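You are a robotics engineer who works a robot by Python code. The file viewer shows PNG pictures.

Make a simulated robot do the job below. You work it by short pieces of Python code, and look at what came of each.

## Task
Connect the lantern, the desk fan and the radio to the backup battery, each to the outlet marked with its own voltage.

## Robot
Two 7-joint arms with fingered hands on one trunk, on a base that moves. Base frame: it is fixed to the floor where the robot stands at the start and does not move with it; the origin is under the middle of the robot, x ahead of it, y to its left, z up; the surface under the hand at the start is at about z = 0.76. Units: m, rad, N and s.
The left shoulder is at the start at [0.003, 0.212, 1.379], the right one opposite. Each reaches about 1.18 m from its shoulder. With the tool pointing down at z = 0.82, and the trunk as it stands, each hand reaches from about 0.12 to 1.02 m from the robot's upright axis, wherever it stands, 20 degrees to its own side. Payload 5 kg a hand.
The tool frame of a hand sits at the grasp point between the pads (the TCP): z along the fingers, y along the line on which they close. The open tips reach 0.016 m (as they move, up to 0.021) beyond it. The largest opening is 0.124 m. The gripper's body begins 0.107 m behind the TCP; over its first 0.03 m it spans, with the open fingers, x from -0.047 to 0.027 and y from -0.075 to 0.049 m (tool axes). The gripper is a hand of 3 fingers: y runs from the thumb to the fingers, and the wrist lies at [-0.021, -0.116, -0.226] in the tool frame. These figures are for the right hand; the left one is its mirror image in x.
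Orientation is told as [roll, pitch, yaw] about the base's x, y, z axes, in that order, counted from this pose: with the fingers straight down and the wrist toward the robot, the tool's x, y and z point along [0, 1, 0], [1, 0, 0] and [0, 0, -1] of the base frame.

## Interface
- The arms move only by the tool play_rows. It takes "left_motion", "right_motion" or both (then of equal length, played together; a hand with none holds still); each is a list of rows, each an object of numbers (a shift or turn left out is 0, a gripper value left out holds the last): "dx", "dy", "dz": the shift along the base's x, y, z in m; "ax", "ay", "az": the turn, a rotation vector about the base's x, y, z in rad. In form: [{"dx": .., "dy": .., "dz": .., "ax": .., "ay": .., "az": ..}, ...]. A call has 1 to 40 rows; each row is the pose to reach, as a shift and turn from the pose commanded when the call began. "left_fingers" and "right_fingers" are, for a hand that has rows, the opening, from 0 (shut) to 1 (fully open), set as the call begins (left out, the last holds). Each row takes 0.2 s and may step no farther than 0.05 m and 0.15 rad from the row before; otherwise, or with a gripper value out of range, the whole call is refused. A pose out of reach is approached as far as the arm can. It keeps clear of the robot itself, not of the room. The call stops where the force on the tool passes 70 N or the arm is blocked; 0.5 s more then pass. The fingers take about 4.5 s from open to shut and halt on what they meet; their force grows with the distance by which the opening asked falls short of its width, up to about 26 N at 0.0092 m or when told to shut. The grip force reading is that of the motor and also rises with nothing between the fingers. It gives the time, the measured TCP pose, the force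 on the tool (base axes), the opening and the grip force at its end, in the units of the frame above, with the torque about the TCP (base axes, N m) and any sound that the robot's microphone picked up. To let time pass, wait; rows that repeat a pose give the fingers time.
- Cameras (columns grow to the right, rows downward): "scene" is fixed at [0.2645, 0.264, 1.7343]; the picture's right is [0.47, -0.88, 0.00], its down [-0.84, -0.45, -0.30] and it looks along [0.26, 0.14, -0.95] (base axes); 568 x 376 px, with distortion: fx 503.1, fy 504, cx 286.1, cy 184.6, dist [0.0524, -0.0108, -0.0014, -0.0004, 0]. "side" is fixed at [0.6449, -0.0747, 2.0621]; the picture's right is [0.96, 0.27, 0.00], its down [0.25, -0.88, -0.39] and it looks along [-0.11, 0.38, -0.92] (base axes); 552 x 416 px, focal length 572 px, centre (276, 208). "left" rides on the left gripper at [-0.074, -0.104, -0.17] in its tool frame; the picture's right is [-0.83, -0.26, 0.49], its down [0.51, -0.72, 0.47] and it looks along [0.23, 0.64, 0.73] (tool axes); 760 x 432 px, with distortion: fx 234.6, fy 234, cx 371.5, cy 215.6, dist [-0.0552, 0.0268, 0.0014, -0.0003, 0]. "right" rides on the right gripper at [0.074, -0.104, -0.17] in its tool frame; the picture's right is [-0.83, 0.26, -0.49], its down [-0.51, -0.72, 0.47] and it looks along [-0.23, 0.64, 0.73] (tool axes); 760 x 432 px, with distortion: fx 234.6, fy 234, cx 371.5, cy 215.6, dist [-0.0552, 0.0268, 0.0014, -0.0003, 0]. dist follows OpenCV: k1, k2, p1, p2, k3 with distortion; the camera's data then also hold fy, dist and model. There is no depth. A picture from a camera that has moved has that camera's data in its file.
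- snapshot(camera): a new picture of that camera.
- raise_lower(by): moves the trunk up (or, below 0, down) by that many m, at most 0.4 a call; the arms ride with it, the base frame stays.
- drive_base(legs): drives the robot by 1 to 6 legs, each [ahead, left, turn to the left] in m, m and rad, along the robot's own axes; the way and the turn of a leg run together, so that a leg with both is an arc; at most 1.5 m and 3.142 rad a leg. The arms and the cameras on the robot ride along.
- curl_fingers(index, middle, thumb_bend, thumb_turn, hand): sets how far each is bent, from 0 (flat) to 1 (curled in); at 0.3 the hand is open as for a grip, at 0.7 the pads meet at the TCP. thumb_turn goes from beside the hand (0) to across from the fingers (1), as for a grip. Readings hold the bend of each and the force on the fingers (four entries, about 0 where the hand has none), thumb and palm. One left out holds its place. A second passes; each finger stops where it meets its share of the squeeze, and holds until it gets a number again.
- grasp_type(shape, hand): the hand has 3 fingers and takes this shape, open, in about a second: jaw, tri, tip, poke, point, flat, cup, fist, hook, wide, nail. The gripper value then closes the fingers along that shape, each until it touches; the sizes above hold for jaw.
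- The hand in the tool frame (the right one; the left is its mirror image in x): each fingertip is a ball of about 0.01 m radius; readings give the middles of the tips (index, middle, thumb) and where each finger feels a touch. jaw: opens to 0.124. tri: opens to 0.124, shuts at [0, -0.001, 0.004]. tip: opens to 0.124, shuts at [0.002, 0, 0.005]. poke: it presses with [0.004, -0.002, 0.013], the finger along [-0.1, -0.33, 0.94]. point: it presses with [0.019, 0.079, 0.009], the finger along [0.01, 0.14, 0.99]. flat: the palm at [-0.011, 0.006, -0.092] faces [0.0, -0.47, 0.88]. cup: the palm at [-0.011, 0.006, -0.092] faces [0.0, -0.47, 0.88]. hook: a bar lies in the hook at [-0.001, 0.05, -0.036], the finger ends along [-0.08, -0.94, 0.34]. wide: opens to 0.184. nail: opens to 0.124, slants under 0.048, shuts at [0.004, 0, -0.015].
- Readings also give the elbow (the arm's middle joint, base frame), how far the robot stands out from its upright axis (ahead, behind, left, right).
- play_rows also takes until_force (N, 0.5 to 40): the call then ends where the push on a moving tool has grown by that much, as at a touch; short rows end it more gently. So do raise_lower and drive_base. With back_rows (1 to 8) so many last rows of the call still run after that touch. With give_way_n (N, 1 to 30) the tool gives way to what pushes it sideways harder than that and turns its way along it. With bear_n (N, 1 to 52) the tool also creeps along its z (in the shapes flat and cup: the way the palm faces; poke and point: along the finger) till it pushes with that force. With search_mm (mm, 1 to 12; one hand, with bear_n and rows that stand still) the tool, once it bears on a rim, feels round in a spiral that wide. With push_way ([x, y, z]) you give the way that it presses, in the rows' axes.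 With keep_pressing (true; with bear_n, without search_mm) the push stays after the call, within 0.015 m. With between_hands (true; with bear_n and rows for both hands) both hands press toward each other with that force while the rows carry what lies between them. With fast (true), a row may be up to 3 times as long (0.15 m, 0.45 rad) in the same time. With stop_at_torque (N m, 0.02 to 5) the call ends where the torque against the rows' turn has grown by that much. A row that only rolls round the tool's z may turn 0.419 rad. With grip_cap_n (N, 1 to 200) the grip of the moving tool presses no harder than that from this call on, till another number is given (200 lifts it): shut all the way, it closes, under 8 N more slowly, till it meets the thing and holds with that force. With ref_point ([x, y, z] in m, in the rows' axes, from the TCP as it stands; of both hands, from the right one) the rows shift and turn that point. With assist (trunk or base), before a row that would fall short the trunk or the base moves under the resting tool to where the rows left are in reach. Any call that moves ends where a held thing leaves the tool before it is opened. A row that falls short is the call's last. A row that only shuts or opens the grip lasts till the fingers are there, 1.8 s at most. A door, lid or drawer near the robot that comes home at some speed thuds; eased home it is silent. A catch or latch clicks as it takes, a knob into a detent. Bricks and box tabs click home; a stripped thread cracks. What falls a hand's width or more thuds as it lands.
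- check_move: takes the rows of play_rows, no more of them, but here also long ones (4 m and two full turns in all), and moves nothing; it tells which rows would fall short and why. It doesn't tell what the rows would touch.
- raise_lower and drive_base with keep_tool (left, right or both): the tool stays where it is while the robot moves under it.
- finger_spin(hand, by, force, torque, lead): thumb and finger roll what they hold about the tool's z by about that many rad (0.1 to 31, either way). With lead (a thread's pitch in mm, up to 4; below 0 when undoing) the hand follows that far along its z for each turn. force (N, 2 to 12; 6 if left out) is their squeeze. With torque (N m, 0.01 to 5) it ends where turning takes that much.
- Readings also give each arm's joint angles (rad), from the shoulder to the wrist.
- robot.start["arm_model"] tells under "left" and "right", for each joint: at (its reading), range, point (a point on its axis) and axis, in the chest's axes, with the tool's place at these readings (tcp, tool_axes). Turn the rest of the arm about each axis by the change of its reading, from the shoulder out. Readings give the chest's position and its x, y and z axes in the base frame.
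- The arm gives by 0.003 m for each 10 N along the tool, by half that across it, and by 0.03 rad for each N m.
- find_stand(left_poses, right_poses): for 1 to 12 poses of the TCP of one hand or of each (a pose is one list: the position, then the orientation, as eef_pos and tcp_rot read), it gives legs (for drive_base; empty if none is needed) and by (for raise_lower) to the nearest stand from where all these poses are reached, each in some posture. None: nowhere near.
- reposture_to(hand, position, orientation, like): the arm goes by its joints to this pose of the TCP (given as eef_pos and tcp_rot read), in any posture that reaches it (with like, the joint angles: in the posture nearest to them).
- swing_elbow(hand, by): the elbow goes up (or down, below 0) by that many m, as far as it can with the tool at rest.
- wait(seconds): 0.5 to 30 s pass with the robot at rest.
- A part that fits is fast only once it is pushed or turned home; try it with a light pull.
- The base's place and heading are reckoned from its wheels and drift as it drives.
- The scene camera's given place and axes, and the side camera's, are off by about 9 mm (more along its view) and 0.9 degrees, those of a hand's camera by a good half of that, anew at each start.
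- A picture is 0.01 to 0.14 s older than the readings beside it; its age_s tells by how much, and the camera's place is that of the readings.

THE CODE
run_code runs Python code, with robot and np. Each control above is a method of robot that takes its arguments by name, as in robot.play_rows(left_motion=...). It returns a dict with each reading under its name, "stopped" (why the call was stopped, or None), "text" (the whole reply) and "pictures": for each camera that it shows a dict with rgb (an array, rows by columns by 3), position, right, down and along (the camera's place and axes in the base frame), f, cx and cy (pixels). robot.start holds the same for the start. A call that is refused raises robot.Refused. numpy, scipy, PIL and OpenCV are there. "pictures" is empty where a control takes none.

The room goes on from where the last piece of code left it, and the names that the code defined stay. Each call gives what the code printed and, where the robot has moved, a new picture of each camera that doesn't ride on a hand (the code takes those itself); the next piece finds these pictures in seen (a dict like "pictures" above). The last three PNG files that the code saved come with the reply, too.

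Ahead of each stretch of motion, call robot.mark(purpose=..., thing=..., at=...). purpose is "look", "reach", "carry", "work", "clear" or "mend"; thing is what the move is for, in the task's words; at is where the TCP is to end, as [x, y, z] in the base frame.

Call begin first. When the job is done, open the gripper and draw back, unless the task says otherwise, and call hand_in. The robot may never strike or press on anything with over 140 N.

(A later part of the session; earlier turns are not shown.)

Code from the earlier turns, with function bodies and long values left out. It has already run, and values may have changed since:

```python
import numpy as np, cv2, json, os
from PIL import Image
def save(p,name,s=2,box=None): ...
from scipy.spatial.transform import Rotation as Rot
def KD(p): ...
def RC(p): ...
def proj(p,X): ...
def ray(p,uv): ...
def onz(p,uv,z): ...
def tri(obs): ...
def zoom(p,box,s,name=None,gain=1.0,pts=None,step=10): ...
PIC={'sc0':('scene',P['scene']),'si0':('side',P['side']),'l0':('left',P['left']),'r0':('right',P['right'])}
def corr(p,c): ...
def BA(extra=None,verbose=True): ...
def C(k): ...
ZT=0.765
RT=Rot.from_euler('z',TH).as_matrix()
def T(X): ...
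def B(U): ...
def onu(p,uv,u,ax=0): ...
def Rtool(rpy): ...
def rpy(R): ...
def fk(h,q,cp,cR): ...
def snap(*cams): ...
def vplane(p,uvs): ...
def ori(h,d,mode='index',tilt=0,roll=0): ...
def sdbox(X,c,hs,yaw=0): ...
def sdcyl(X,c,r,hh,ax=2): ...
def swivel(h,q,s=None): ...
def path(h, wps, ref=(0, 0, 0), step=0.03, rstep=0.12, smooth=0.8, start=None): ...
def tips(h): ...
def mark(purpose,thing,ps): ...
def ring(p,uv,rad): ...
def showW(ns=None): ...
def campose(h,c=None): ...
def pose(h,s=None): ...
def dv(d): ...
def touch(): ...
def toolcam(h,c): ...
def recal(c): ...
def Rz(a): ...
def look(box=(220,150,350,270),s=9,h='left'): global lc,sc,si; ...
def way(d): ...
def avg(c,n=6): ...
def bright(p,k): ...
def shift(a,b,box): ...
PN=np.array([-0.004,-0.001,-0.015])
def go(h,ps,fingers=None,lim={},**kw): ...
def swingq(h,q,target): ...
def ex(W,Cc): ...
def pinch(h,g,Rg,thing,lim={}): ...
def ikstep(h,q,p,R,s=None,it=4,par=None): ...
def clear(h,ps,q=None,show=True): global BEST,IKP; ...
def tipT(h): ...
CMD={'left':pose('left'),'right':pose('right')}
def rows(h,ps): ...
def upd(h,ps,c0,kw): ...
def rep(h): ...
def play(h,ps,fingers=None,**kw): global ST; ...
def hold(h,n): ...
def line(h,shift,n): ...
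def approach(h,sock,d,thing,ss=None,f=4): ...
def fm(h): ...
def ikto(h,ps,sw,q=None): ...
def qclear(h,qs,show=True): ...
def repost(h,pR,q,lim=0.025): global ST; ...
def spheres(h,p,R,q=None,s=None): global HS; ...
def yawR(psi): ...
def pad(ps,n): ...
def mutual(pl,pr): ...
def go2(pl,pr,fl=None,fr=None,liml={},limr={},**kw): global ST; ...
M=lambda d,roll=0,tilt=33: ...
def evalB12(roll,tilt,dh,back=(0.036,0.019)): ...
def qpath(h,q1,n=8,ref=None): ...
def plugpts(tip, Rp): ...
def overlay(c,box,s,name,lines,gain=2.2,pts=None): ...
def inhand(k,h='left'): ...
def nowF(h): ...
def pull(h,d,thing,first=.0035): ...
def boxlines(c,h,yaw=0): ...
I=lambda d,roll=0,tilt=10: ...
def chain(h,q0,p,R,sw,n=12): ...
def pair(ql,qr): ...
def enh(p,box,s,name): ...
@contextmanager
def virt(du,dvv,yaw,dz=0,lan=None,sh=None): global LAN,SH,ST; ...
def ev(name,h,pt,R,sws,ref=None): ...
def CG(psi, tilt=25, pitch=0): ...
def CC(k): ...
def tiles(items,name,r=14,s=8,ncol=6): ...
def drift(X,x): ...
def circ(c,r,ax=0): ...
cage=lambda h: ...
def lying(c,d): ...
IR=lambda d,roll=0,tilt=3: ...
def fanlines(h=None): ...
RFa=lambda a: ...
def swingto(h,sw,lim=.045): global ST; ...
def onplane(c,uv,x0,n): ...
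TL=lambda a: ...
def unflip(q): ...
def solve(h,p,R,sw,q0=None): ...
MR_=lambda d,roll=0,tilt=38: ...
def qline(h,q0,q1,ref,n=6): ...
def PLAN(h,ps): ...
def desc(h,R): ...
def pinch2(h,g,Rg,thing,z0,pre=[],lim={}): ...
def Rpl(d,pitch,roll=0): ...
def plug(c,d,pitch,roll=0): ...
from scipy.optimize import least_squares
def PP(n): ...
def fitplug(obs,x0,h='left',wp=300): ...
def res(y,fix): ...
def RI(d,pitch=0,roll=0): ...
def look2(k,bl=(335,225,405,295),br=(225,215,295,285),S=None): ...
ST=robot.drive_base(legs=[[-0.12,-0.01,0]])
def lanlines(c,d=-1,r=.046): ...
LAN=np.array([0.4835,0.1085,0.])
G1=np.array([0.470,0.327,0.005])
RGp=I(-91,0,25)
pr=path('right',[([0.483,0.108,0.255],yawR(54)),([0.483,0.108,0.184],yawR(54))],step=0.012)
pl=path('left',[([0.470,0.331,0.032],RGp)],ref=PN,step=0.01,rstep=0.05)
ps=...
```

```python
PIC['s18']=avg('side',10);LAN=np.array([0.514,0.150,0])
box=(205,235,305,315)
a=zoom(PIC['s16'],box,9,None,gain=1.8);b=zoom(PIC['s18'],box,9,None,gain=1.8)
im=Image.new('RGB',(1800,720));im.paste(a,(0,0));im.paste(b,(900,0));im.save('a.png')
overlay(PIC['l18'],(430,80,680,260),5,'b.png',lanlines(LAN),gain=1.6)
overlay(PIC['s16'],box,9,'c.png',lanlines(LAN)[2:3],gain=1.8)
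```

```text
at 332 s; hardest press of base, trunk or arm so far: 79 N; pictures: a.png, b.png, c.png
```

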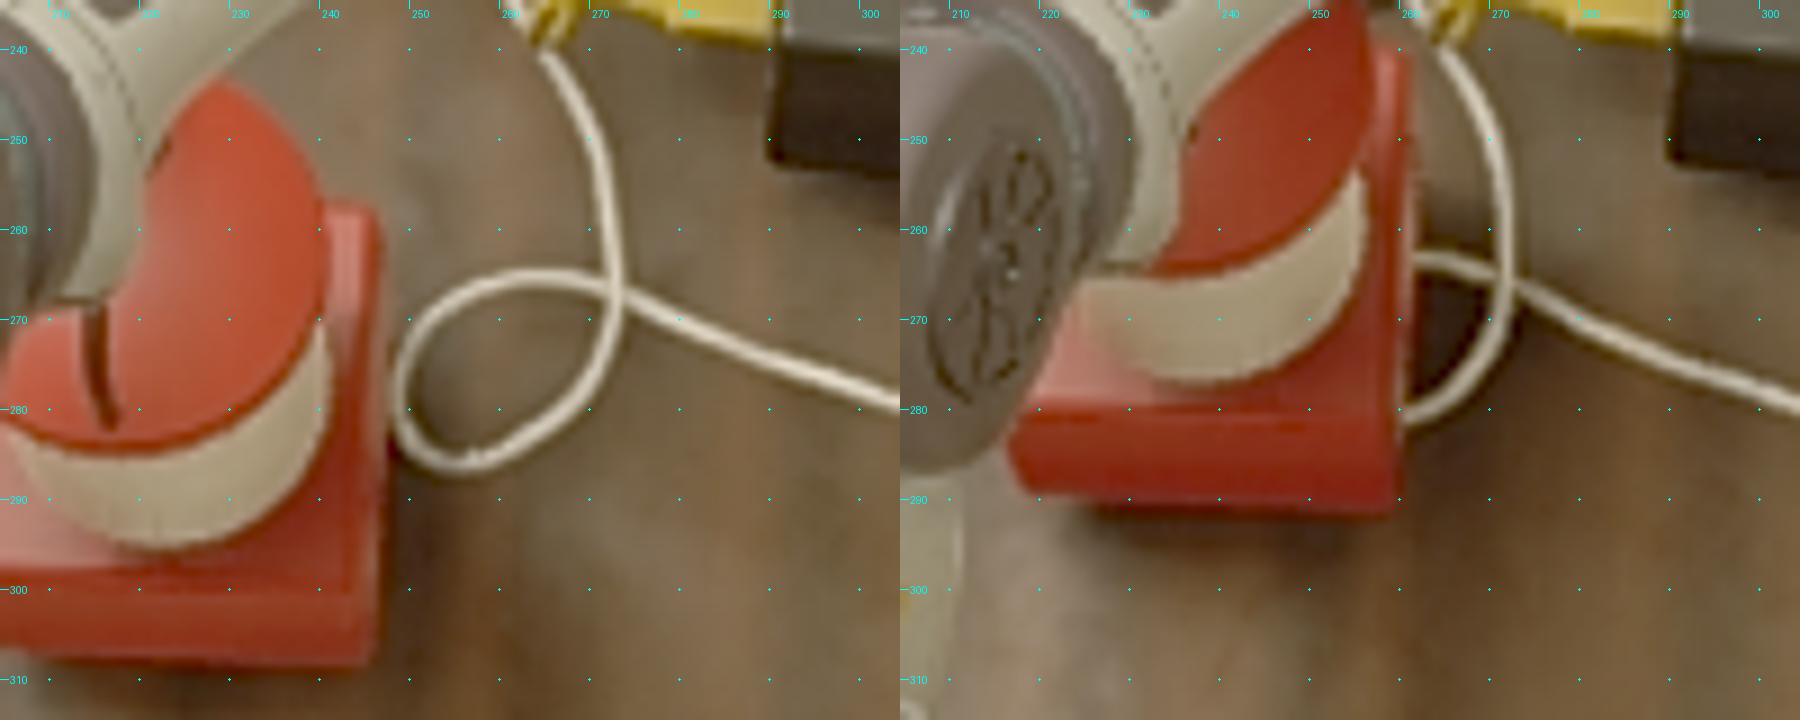

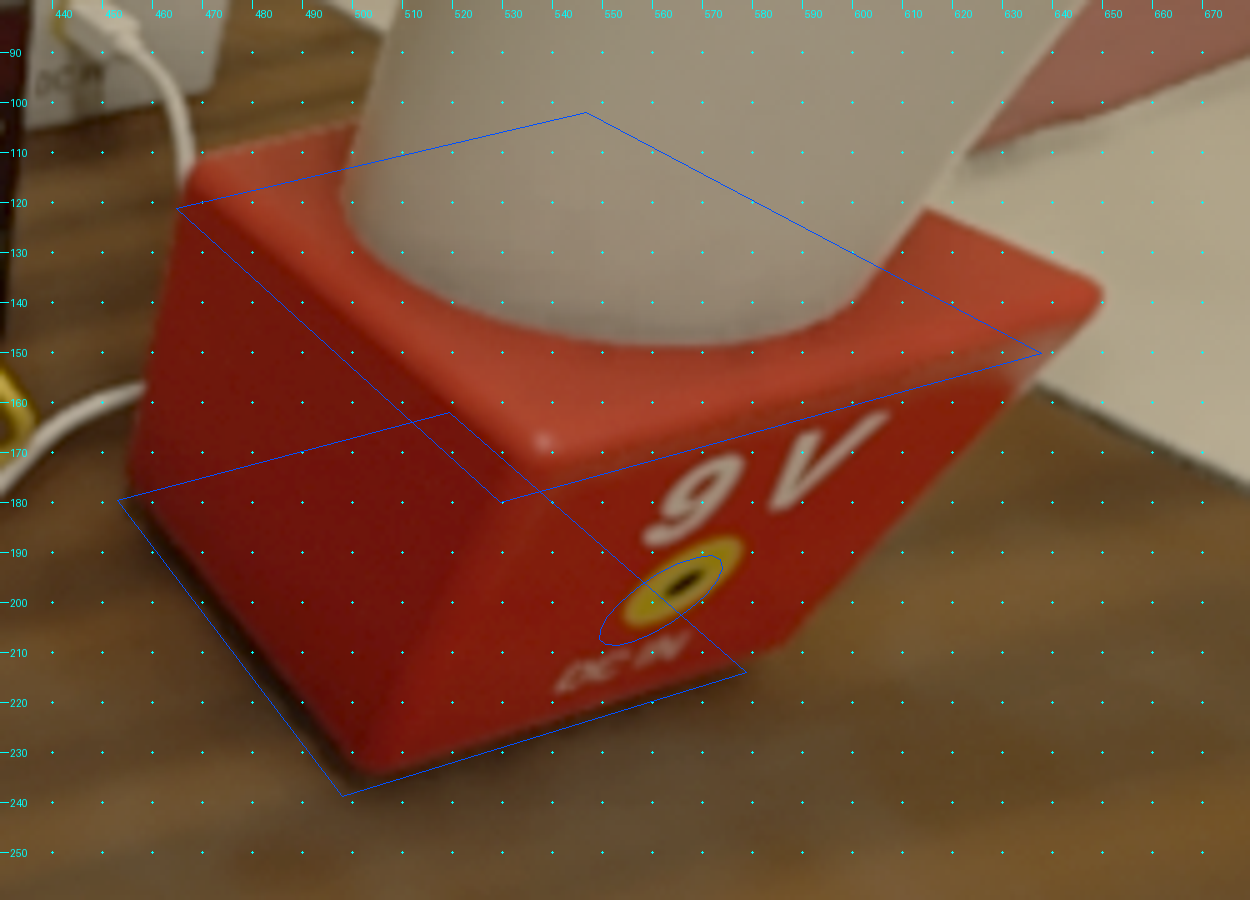

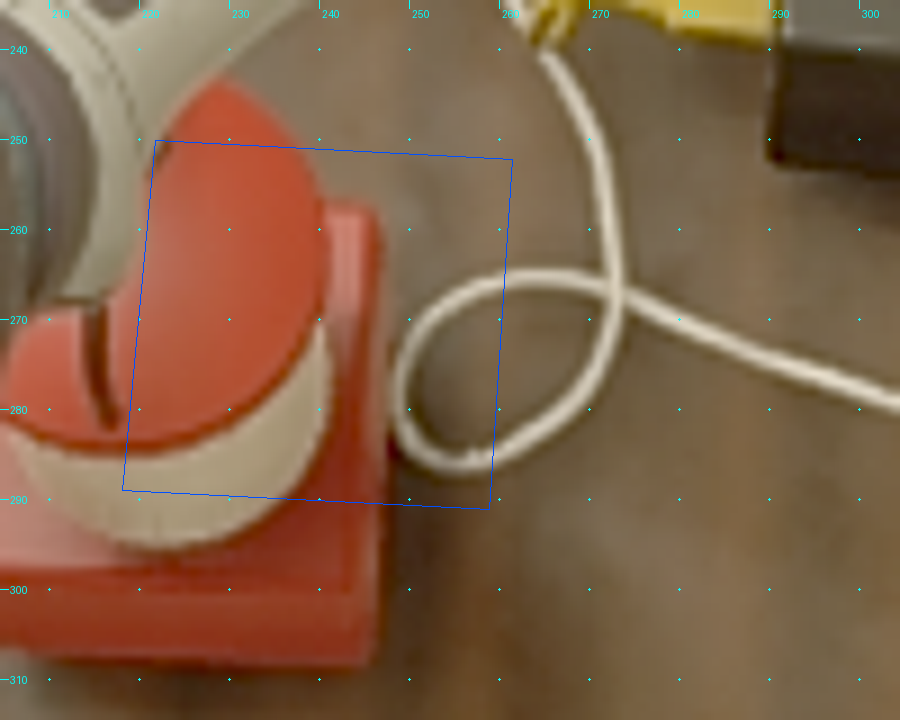

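```python
p,R=CMD['right'];m=T(p);print(m)
ps=path('right',[(m+[-0.003,0,0.002],R),(m+[-0.033,0.002,0.001],R)],step=0.007,start=CMD['right'])
mark('mend','lantern',ps);play('right',ps)
PIC['s19']=avg('side',10);zoom(PIC['s19'],box,9,'a.png',gain=1.8)
```

```text
[0.5139 0.1474 0.1875]
right t 333.9 stop  | mid [0.4774 0.1507 0.1872] F [-0.4 -0.4 -9.1] open 0.0823 [15.7, 6.1, 0.0, 0.1, 22.0, 0.0]
  q [0.99, 0.393, -1.342, 2.107, 0.644, -1.262, 0.545] sw 60 [ 0.361  -0.3845  0.3285]
   ['hardest press of base, trunk or arm so far: 79 N']
  err [0.0007 0.0006 0.0034] [-0.0013 -0.0009  0.0007]
at 334 s; hardest press of base, trunk or arm so far: 79 N; pictures: scene, side, a.png
```

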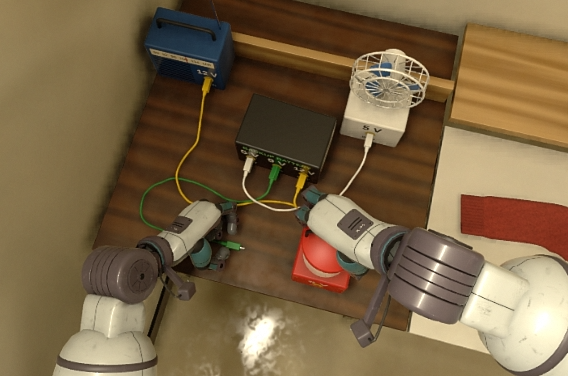

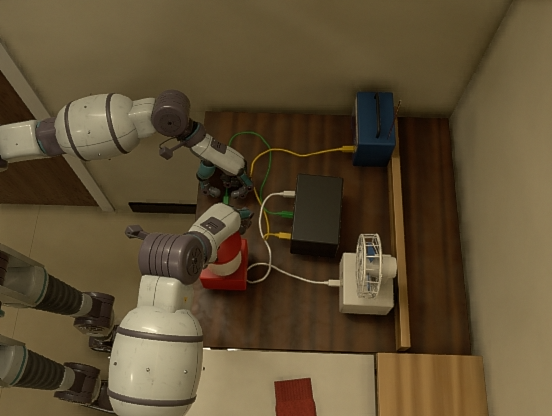

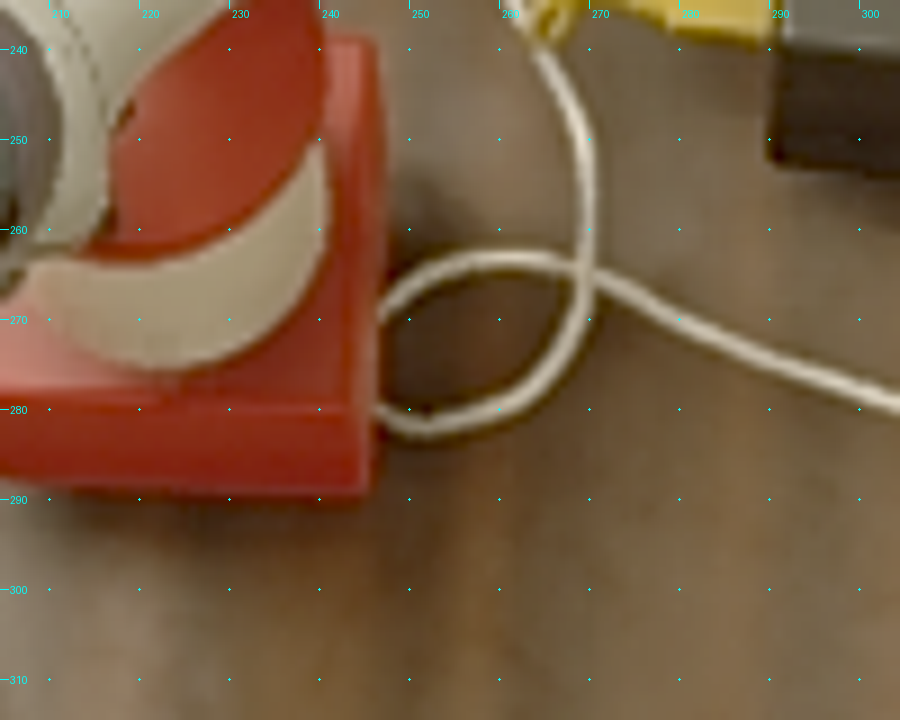

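```python
p,R=CMD['right'];m=T(p)
ps=path('right',[(m+[-0.011,0,0.0005],R),(m+[-0.011,0,-0.008],R)],step=0.004,start=CMD['right'])
mark('mend','lantern',ps);play('right',ps)
PIC['s19']=avg('side',10);zoom(PIC['s19'],box,9,'a.png',gain=1.8)
```

```text
right t 335.4 stop  | mid [0.4672 0.1506 0.1789] F [-0.4 -0.1 -6.9] open 0.0822 [15.4, 6.0, 0.0, 0.1, 21.8, 0.0]
  q [0.972, 0.394, -1.353, 2.119, 0.618, -1.264, 0.555] sw 60 [ 0.3554 -0.3845  0.3222]
   ['hardest press of base, trunk or arm so far: 79 N']
  err [0.0015 0.0006 0.0031] [-0.0028 -0.0032  0.002 ]
at 335 s; hardest press of base, trunk or arm so far: 79 N; pictures: scene, side, a.png
```

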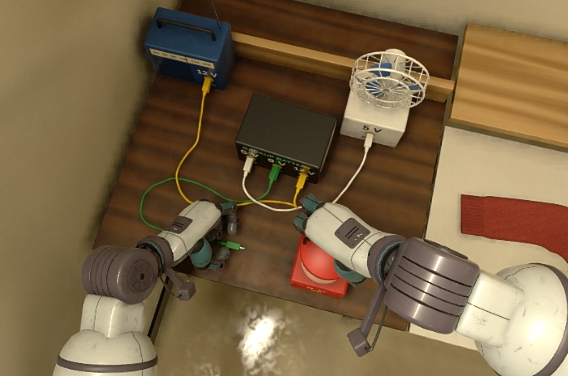

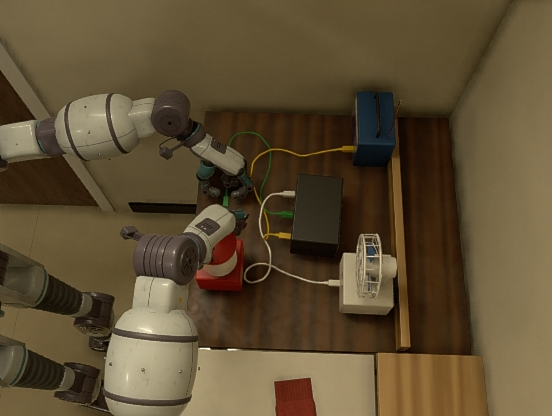

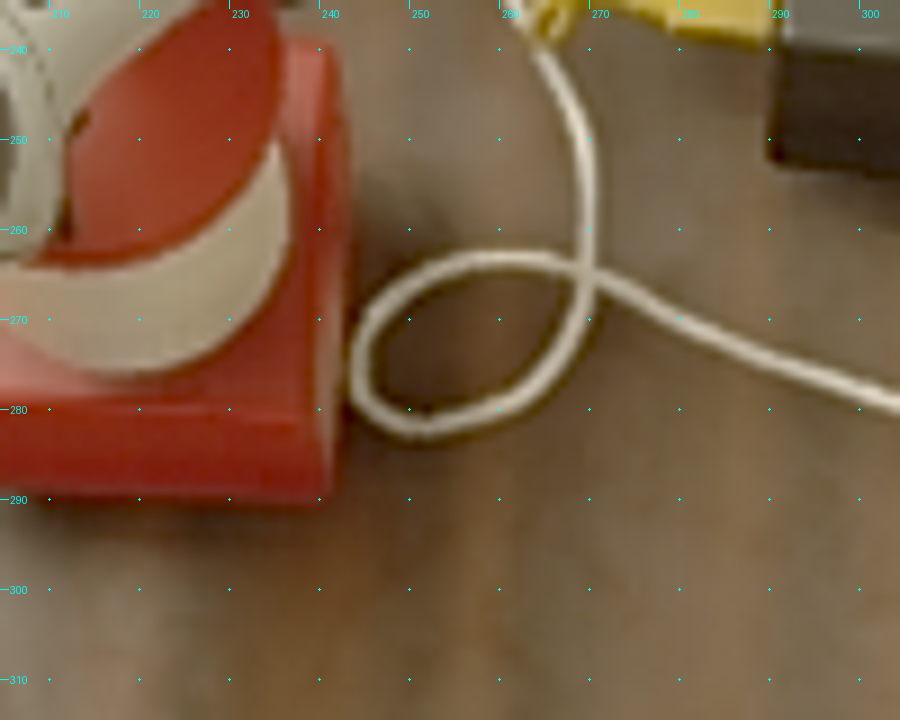

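```python
p,R=CMD['right'];m=T(p)
ps=path('right',[(m+[0.040,0,-0.0003],R)],step=0.005,start=CMD['right'])
mark('carry','lantern',ps);play('right',ps);fm('right')
PIC['s20']=avg('side',10);zoom(PIC['s20'],(205,215,355,315),7,'a.png',gain=1.8)
PIC['l20']=avg('left');LAN=np.array([0.511,0.152,0]);overlay(PIC['l20'],(430,80,680,260),5,'b.png',lanlines(LAN),gain=1.6)
```

```text
right t 337.8 stop  | mid [0.5042 0.1508 0.1831] F [-2.8 -1.3 -1.3] open 0.0809 [14.7, 5.5, 0.0, 0.1, 19.0, 0.1]
  q [1.016, 0.384, -1.333, 2.037, 0.691, -1.234, 0.51] sw 61 [ 0.369  -0.3813  0.3359]
   ['hardest press of base, trunk or arm so far: 79 N']
  err [-0.0013  0.      0.007 ] [-0.0099  0.0107 -0.0045]
tool F,M [ 1.5049 -2.6457  1.34  ] [0.4886 0.0616 0.0998]
at 338 s; hardest press of base, trunk or arm so far: 79 N; pictures: scene, side, a.png, b.png
```

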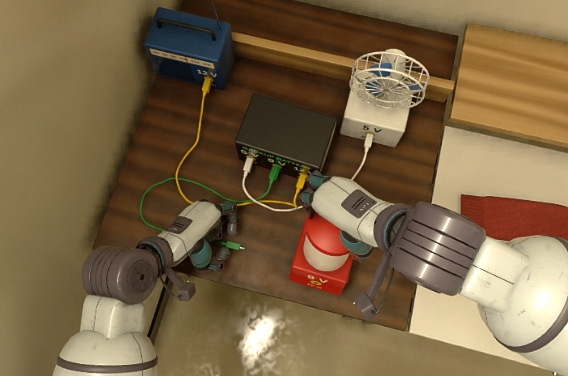

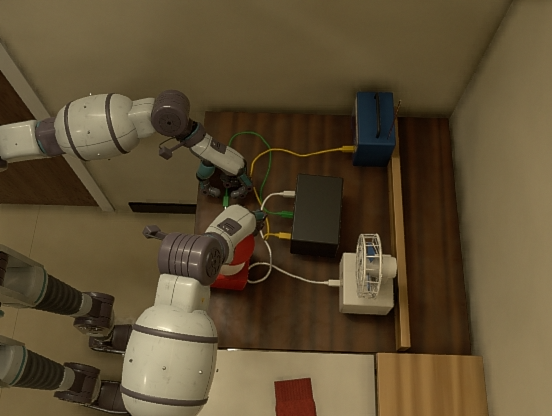

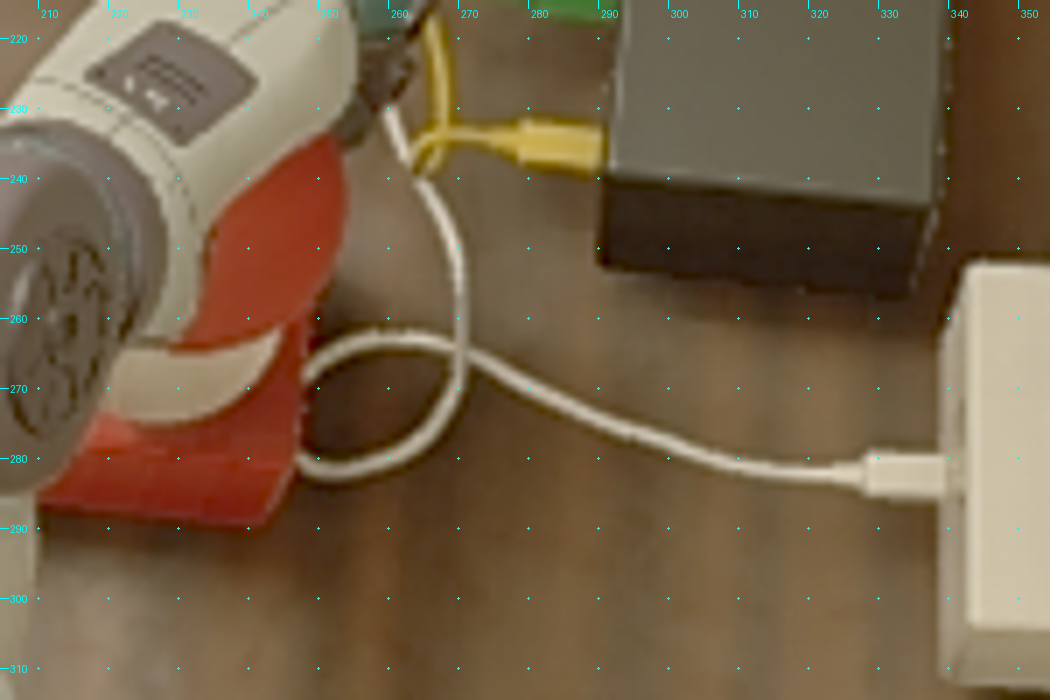

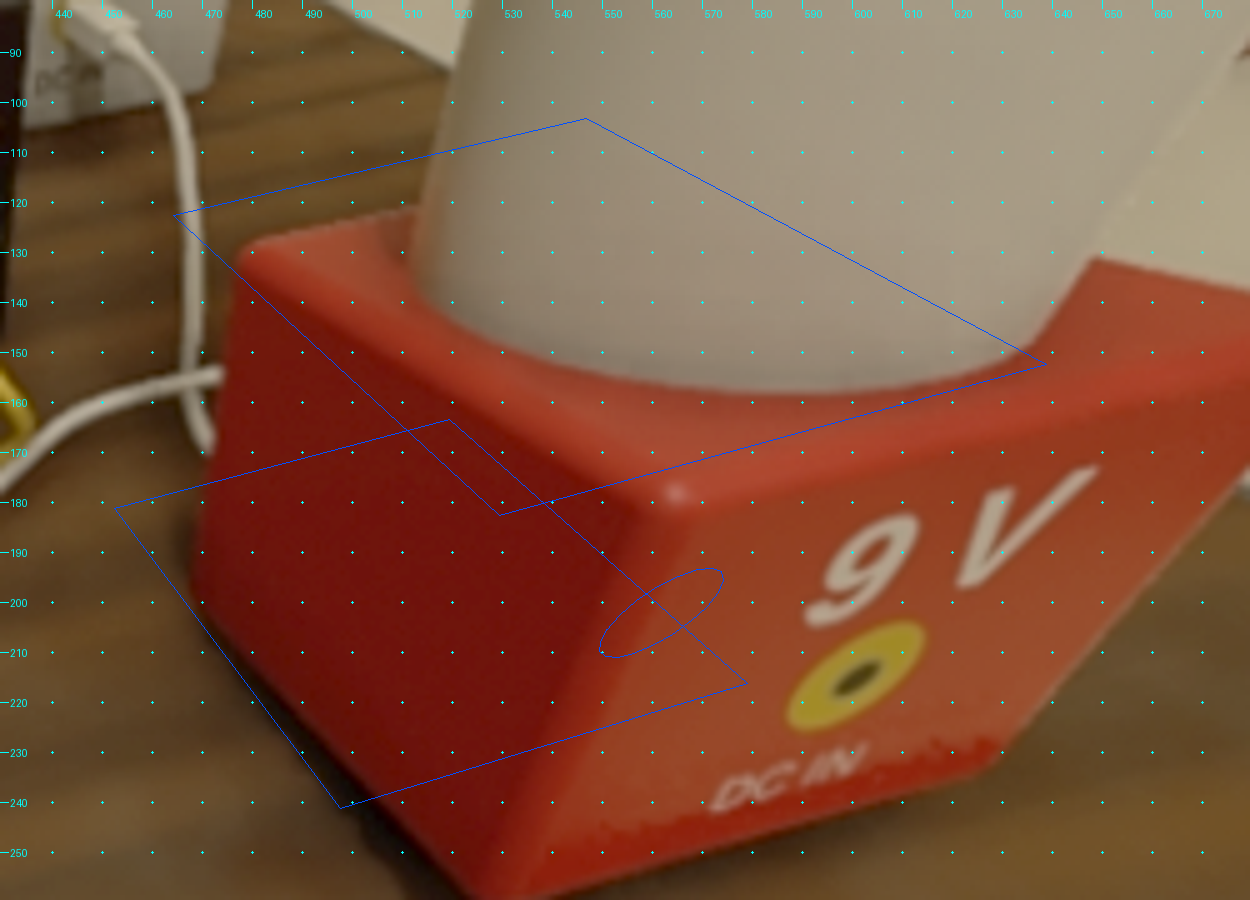

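```python
ps=line('right',[0,0,0.0028],3);mark('mend','lantern',ps);play('right',ps);fm('right');touch()
PIC['s21']=avg('side',10);zoom(PIC['s21'],(205,215,355,315),7,'a.png',gain=1.8)
PIC['l21']=avg('left');overlay(PIC['l21'],(430,60,720,280),4,'b.png',lanlines(LAN),gain=1.6)
PIC['r21']=avg('right');overlay(PIC['r21'],(240,190,430,380),5,'c.png',lanlines(LAN),gain=1.6)
```

```text
right t 338.9 stop  | mid [0.5082 0.1499 0.1811] F [ 0.4 -0.4 -8.4] open 0.0814 [16.5, 7.0, 0.0, 0.0, 22.2, 0.1]
  q [1.014, 0.386, -1.332, 2.04, 0.681, -1.223, 0.508] sw 61 [ 0.3681 -0.3822  0.3349]
   ['hardest press of base, trunk or arm so far: 79 N']
  err [ 0.0023 -0.0007  0.0024] [-0.0019  0.0012 -0.0025]
tool F,M [-0.5631 -0.0722  8.4011] [-0.0469 -0.1427  0.0304]
['right_touch: [[0.0085, 0.0444, 0.0033], [-0.013, 0.0424, 0.0032], [0.0005, -0.0458, -0.0018]]']
at 339 s; hardest press of base, trunk or arm so far: 79 N; pictures: scene, side, a.png, b.png, c.png
```

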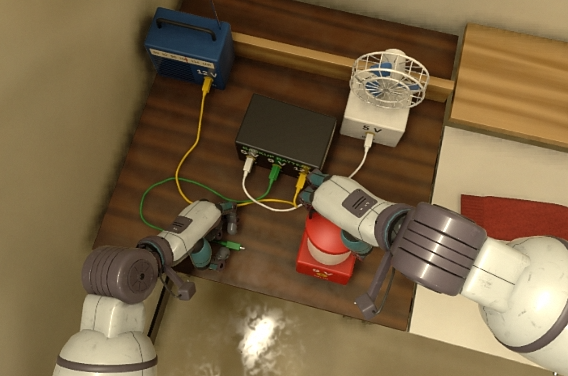

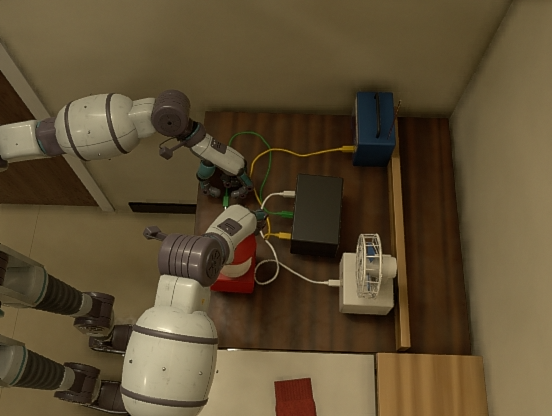

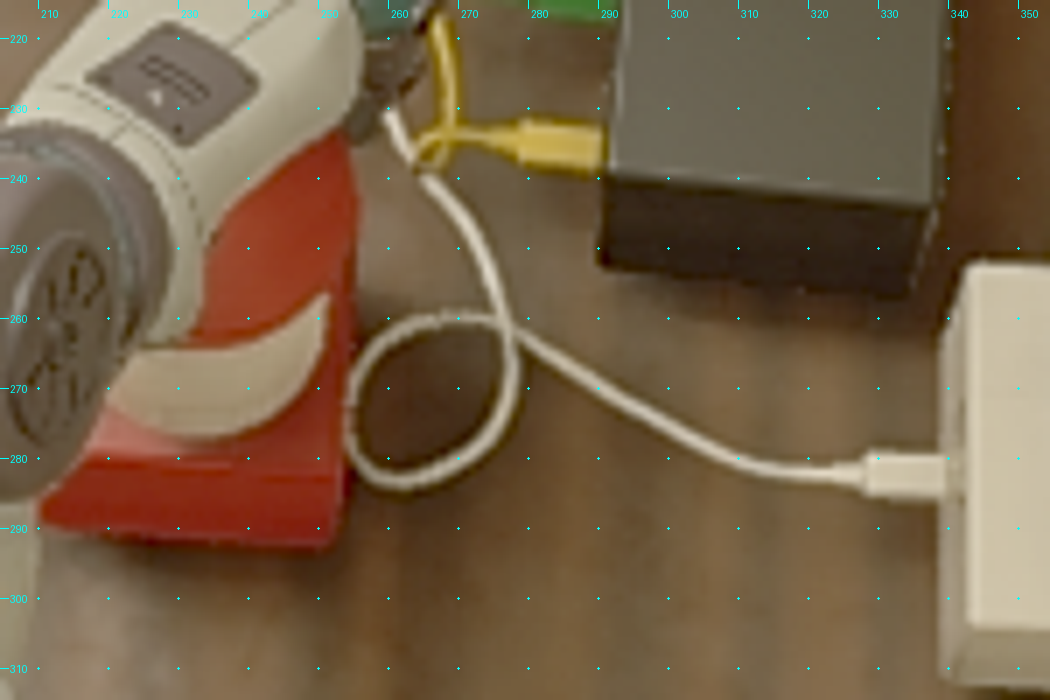

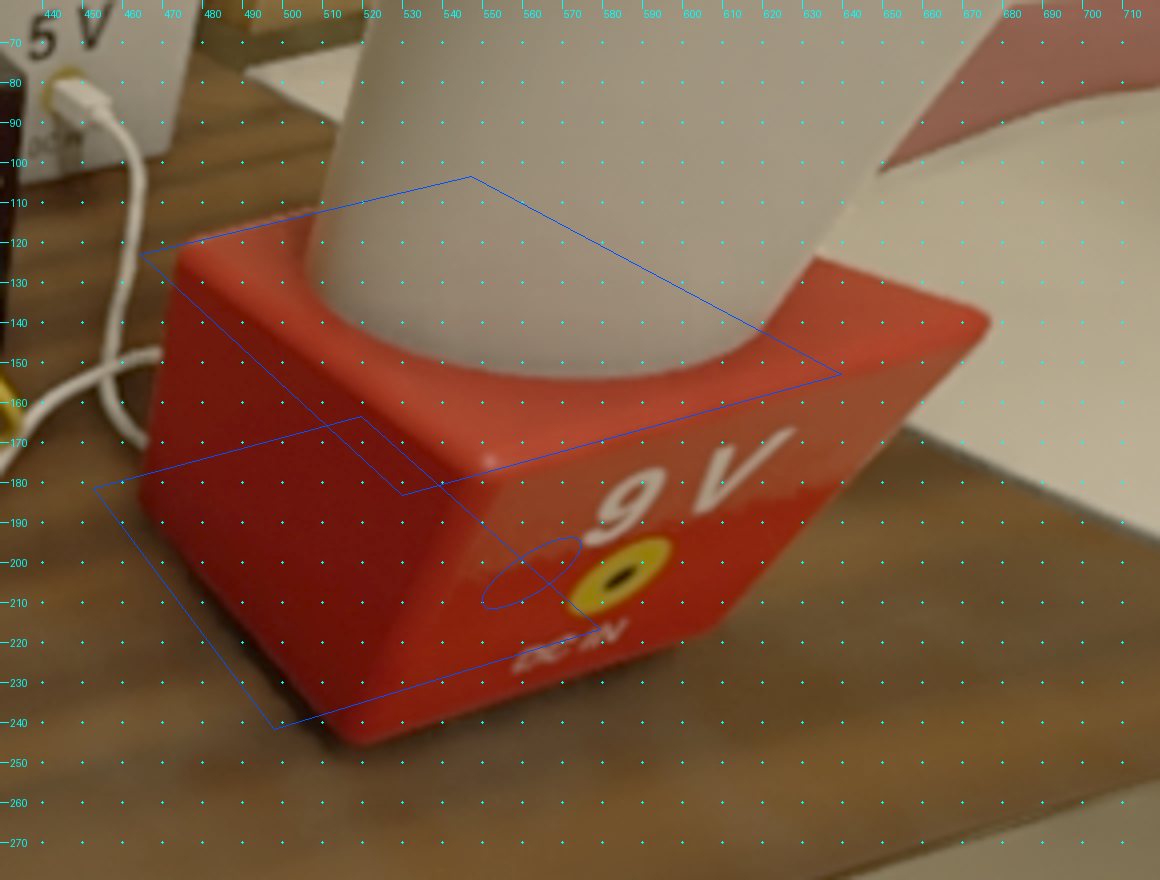

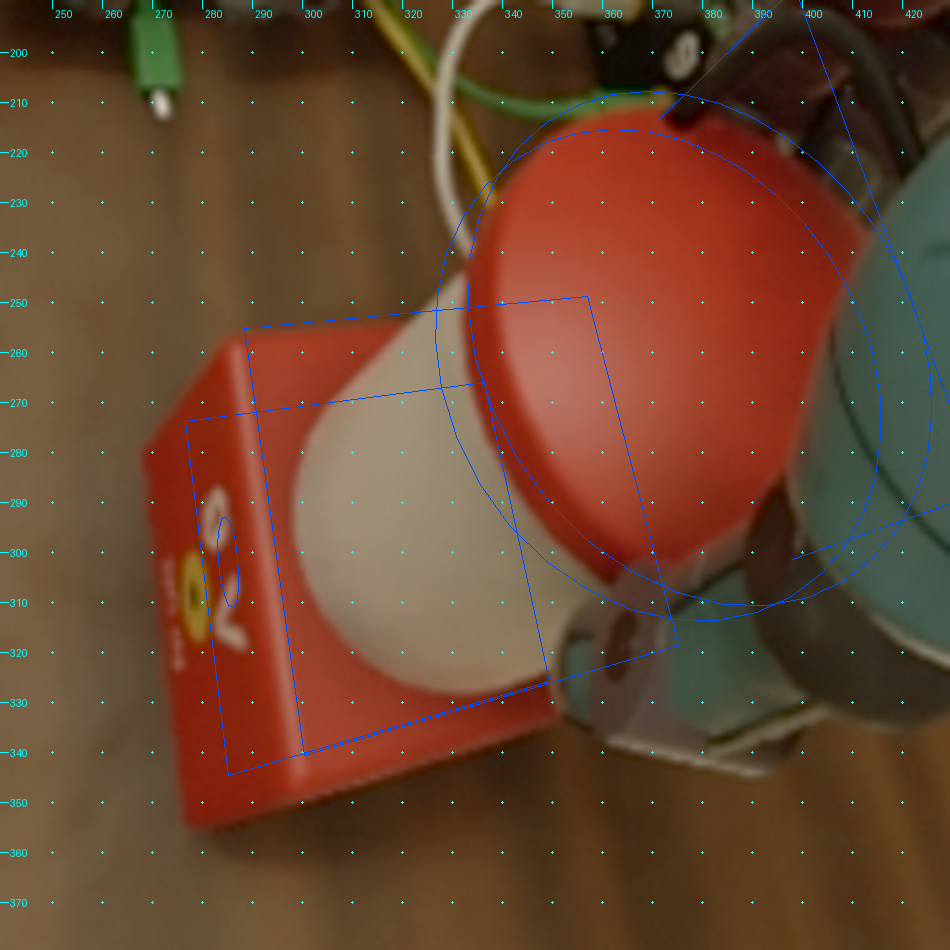

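```python
def LP(n,a,hg,so=.0503):
    if n=='S':return np.array([-so,0,.042])
    return np.array([-a if n[0]=='F' else a,a if n[1]=='L' else -a,hg if n[2]=='T' else 0])
def fitlan(obs,x0):
    def res(x):
        R=Rot.from_euler('xyz',x[3:6],degrees=True).as_matrix()
        return np.concatenate([(proj(c,B(x[:3]+R@LP(n,x[6],x[7])))-uv)*w for c,w,D in obs for n,uv in D.items()])
    s=least_squares(res,x0,x_scale=[.001]*3+[1]*3+[.001]*2);print(s.x.round(4),np.sqrt(np.mean(s.fun**2)).round(2));return s.x
xl=fitlan([(PIC['l21'],1,dict(FLT=(553,177),FRT=(678,139),BLT=(473,120),BLB=(464,186),FLB=(518,246.5),FRB=(609,216.5),S=(584.3,203.7))),(PIC['r21'],1,dict(FLT=(286,256.5),FRT=(298.5,349),FLB=(267.5,280),FRB=(276,356),S=(278.3,308.5)))],[.497,.143,0,0,4,0,.048,.08])
x0=fitlan([(PIC['l16'],1,dict(FLT=(565,224),FRT=(652,187),BLT=(495,165),BLB=(483,208),FLB=(535,263.5),FRB=(601,234),S=(585.5,232))),(PIC['r16'],1,dict(FLT=(265.5,282),FRT=(272.5,357),FLB=(257.5,295),FRB=(262.5,357.5),S=(262.3,322)))],[.483,.108,0,0,0,0,.048,.08])
```

```text
[ 0.4973  0.1431  0.001  -2.0009  4.467  -0.9323  0.0487  0.0835] 1.02
[ 0.4842  0.1089 -0.0038  0.8336  0.1971 -0.6091  0.0486  0.082 ] 1.07
at 339 s; hardest press of base, trunk or arm so far: 79 N; pictures: none, as the robot has not moved
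```

```python
p,R=pose('right');ref=(B(xl[:3])-p)@R
pc,Rc=CMD['right'];b0=T(pc+Rc@ref)
dR=Rot.from_rotvec(RT@np.radians([2.4,-4.3,0])).as_matrix()
ps=path('right',[(b0+[0.002,0.002,-0.0045],dR@Rc)],ref=ref,step=0.002,rstep=0.018,start=CMD['right'])
ps+=[(ps[-1][0]+[0,0,-0.002*i],ps[-1][1]) for i in (1,2)]
mark('carry','lantern',ps);play('right',ps);fm('right');touch()
PIC['s22']=avg('side',10);zoom(PIC['s22'],(205,215,355,315),7,'a.png',gain=1.8)
LAN=np.array([0.499,0.145,0])
PIC['l22']=avg('left');overlay(PIC['l22'],(430,60,720,280),4,'b.png',lanlines(LAN),gain=1.6)
PIC['r22']=avg('right');overlay(PIC['r22'],(240,190,430,380),5,'c.png',lanlines(LAN),gain=1.6)
```

```text
right t 340.6 stop  | mid [0.4924 0.1482 0.1782] F [-1.9  2.   1.7] open 0.081 [15.3, 6.0, 0.0, 0.0, 19.6, 0.0]
  q [0.969, 0.422, -1.344, 2.101, 0.567, -1.185, 0.529] sw 60 [ 0.3494 -0.3978  0.323 ]
   ['hardest press of base, trunk or arm so far: 79 N']
  err [-0.0008  0.0028  0.0077] [-0.0075  0.003  -0.001 ]
tool F,M [ 2.6254  0.6542 -1.7633] [ 0.1263 -0.0619  0.0007]
['right_touch: [[0.0084, 0.0436, 0.0033], [-0.0131, 0.0419, 0.0037], [0.0013, -0.0456, -0.003]]']
at 341 s; hardest press of base, trunk or arm so far: 79 N; pictures: scene, side, a.png, b.png, c.png
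```

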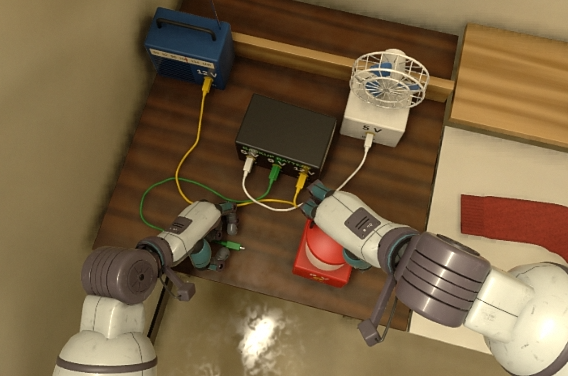

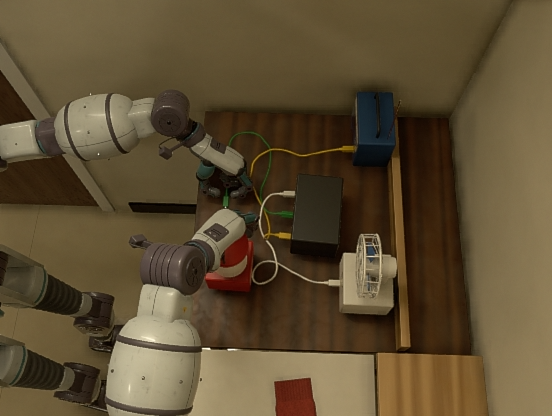

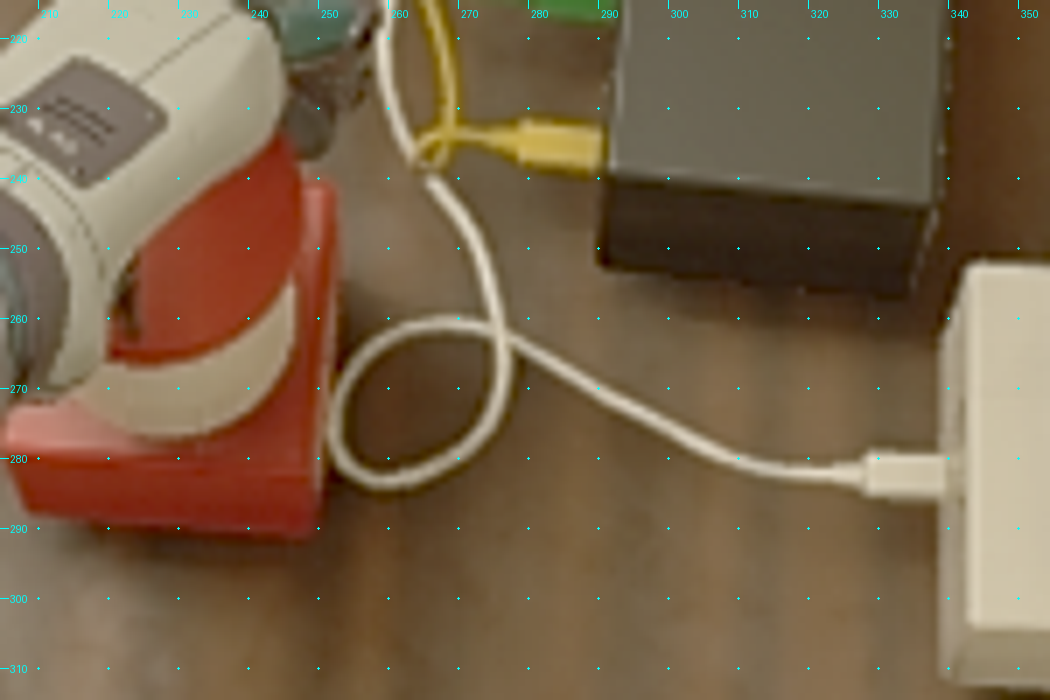

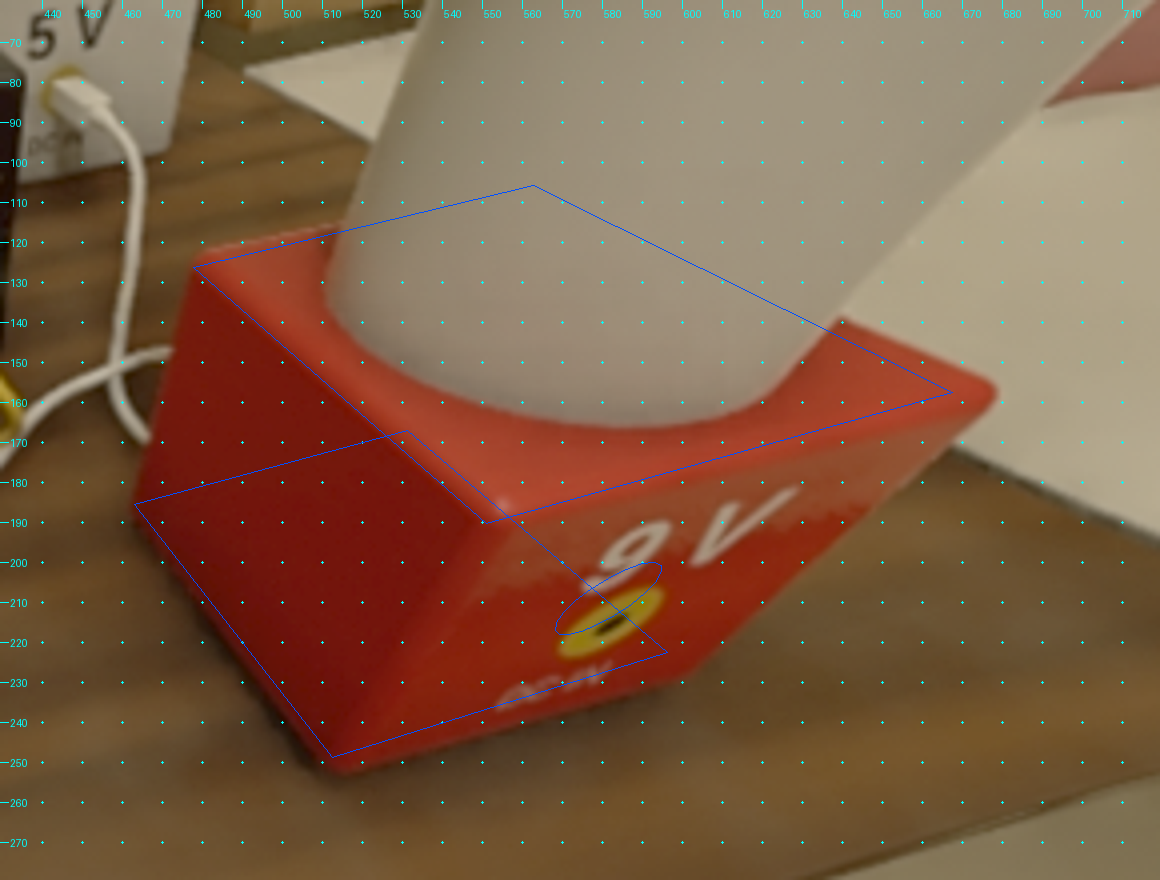

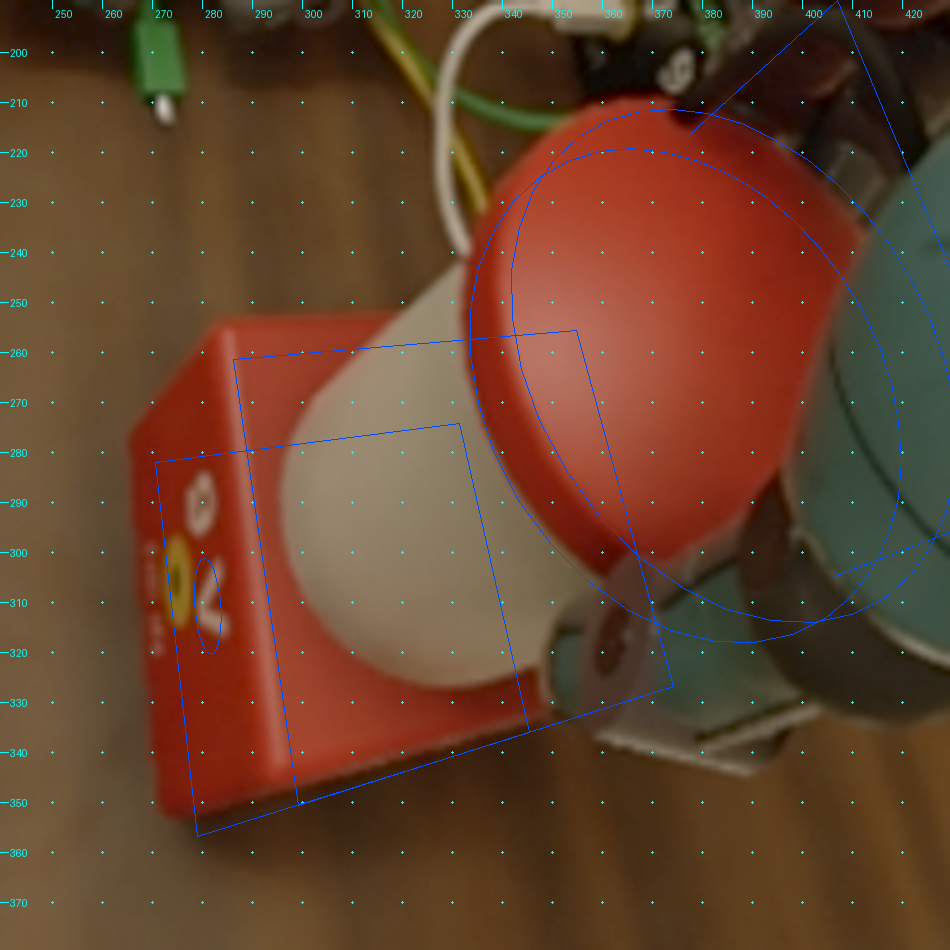

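```python
xl=fitlan([(PIC['l22'],1,dict(FLT=(556,187),FRT=(679,156.5),BLT=(478,123),BLB=(462,188),FLB=(513.5,254),FRB=(602,228),S=(582,215.3))),(PIC['r22'],1,dict(FLT=(283.5,253),FRT=(294,346.5),FLB=(264.5,277),FRB=(271.5,353.5),S=(274.7,305.7)))],[.497,.143,0,0,0,0,.048,.08])
X,e=tri([(PIC['l22'],(582,215.3)),(PIC['r22'],(274.7,305.7))]);print(T(X),e)
LAN=np.r_[xl[:2],0]
a=T(onz(PIC['l17'],(403.3,266.2),ZT+.002));b=T(onz(PIC['l17'],(355,281),ZT+.002));dd=a-b;dG=np.degrees(np.arctan2(dd[1],dd[0]));G1=a-.0235*dv(dG);print(G1,dG,T(onz(PIC['l17'],(392.5,267),ZT+.008))-.014*dv(dG))
RGp=I(dG+1,0,25);g=G1-0.0025*dv(dG)
ok=pinch('left',g,RGp,"lantern's plug")
PIC['l23']=avg('left',10);zoom(PIC['l23'],(330,215,430,295),11,'a.png',gain=1.8)
```

```text
[ 0.4915  0.1514 -0.0021  1.1904  1.7341 -1.8824  0.0482  0.0832] 1.01
[0.4422 0.1527 0.0395] [np.float64(0.000373965573431492), np.float64(0.00037396557343150424)]
[0.467  0.3246 0.002 ] -90.43939328831881 [0.4664 0.3258 0.008 ]
9 rows {'table': (-0.008, 'itip', 8)} q [-0.28  0.22  0.39  1.97  0.86 -1.09 -0.13] sw 31 [-0.0833  0.3452  0.1728] j6min -1.13
9 rows {'table': (-0.008, 'itip', 8)} q [-0.28  0.23  0.39  1.97  0.86 -1.08 -0.13] sw 31 [-0.0839  0.3476  0.1737] j6min -1.12
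left t 343.0 stop stopped in row 9 (left hand): the force on the tool changed by as much as w | mid [0.4658 0.3268 0.0058] F [ 0.2 -0.6  0.9] open 0.0252 [0.0, 0.0, 0.0, 0.0, 0.6, 0.0]
  q [-0.279, 0.225, 0.391, 1.983, 0.859, -1.091, -0.12] sw 31 [-0.0844  0.3485  0.1732]
   ['hardest press of base, trunk or arm so far: 79 N']
  err [-0.0003 -0.0002  0.0047] [-0.0014 -0.0009 -0.0017]
['left_touch: [-, -, [0.0033, -0.0219, -0.0055]]', 'right_touch: [[0.0073, 0.0442, 0.0031], [-0.0134, 0.0422, 0.0039], [0.0009, -0.0467, -0.0031]]']
left t 344.7 stop  | mid [0.4654 0.325  0.0055] F [ 0.1 -0.9  3.1] open 0.0077 [4.2, 0.0, 0.0, 0.1, 6.4, 0.1]
  q [-0.278, 0.225, 0.389, 1.981, 0.857, -1.089, -0.12] sw 31 [-0.0839  0.3483  0.1731]
   ['hardest press of base, trunk or arm so far: 79 N']
  err [ 0.0014 -0.0015 -0.0008] [-0.0016 -0.0011 -0.0008]
['left_touch: [[-0.0054, 0.0052, -0.0142], -, [-0.001, -0.0104, -0.0127]]', 'right_touch: [[0.0077, 0.0448, 0.0026], [-0.0136, 0.0427, 0.004], [0.0009, -0.0456, -0.0034]]']
at 345 s; hardest press of base, trunk or arm so far: 79 N; pictures: scene, side, a.png
```

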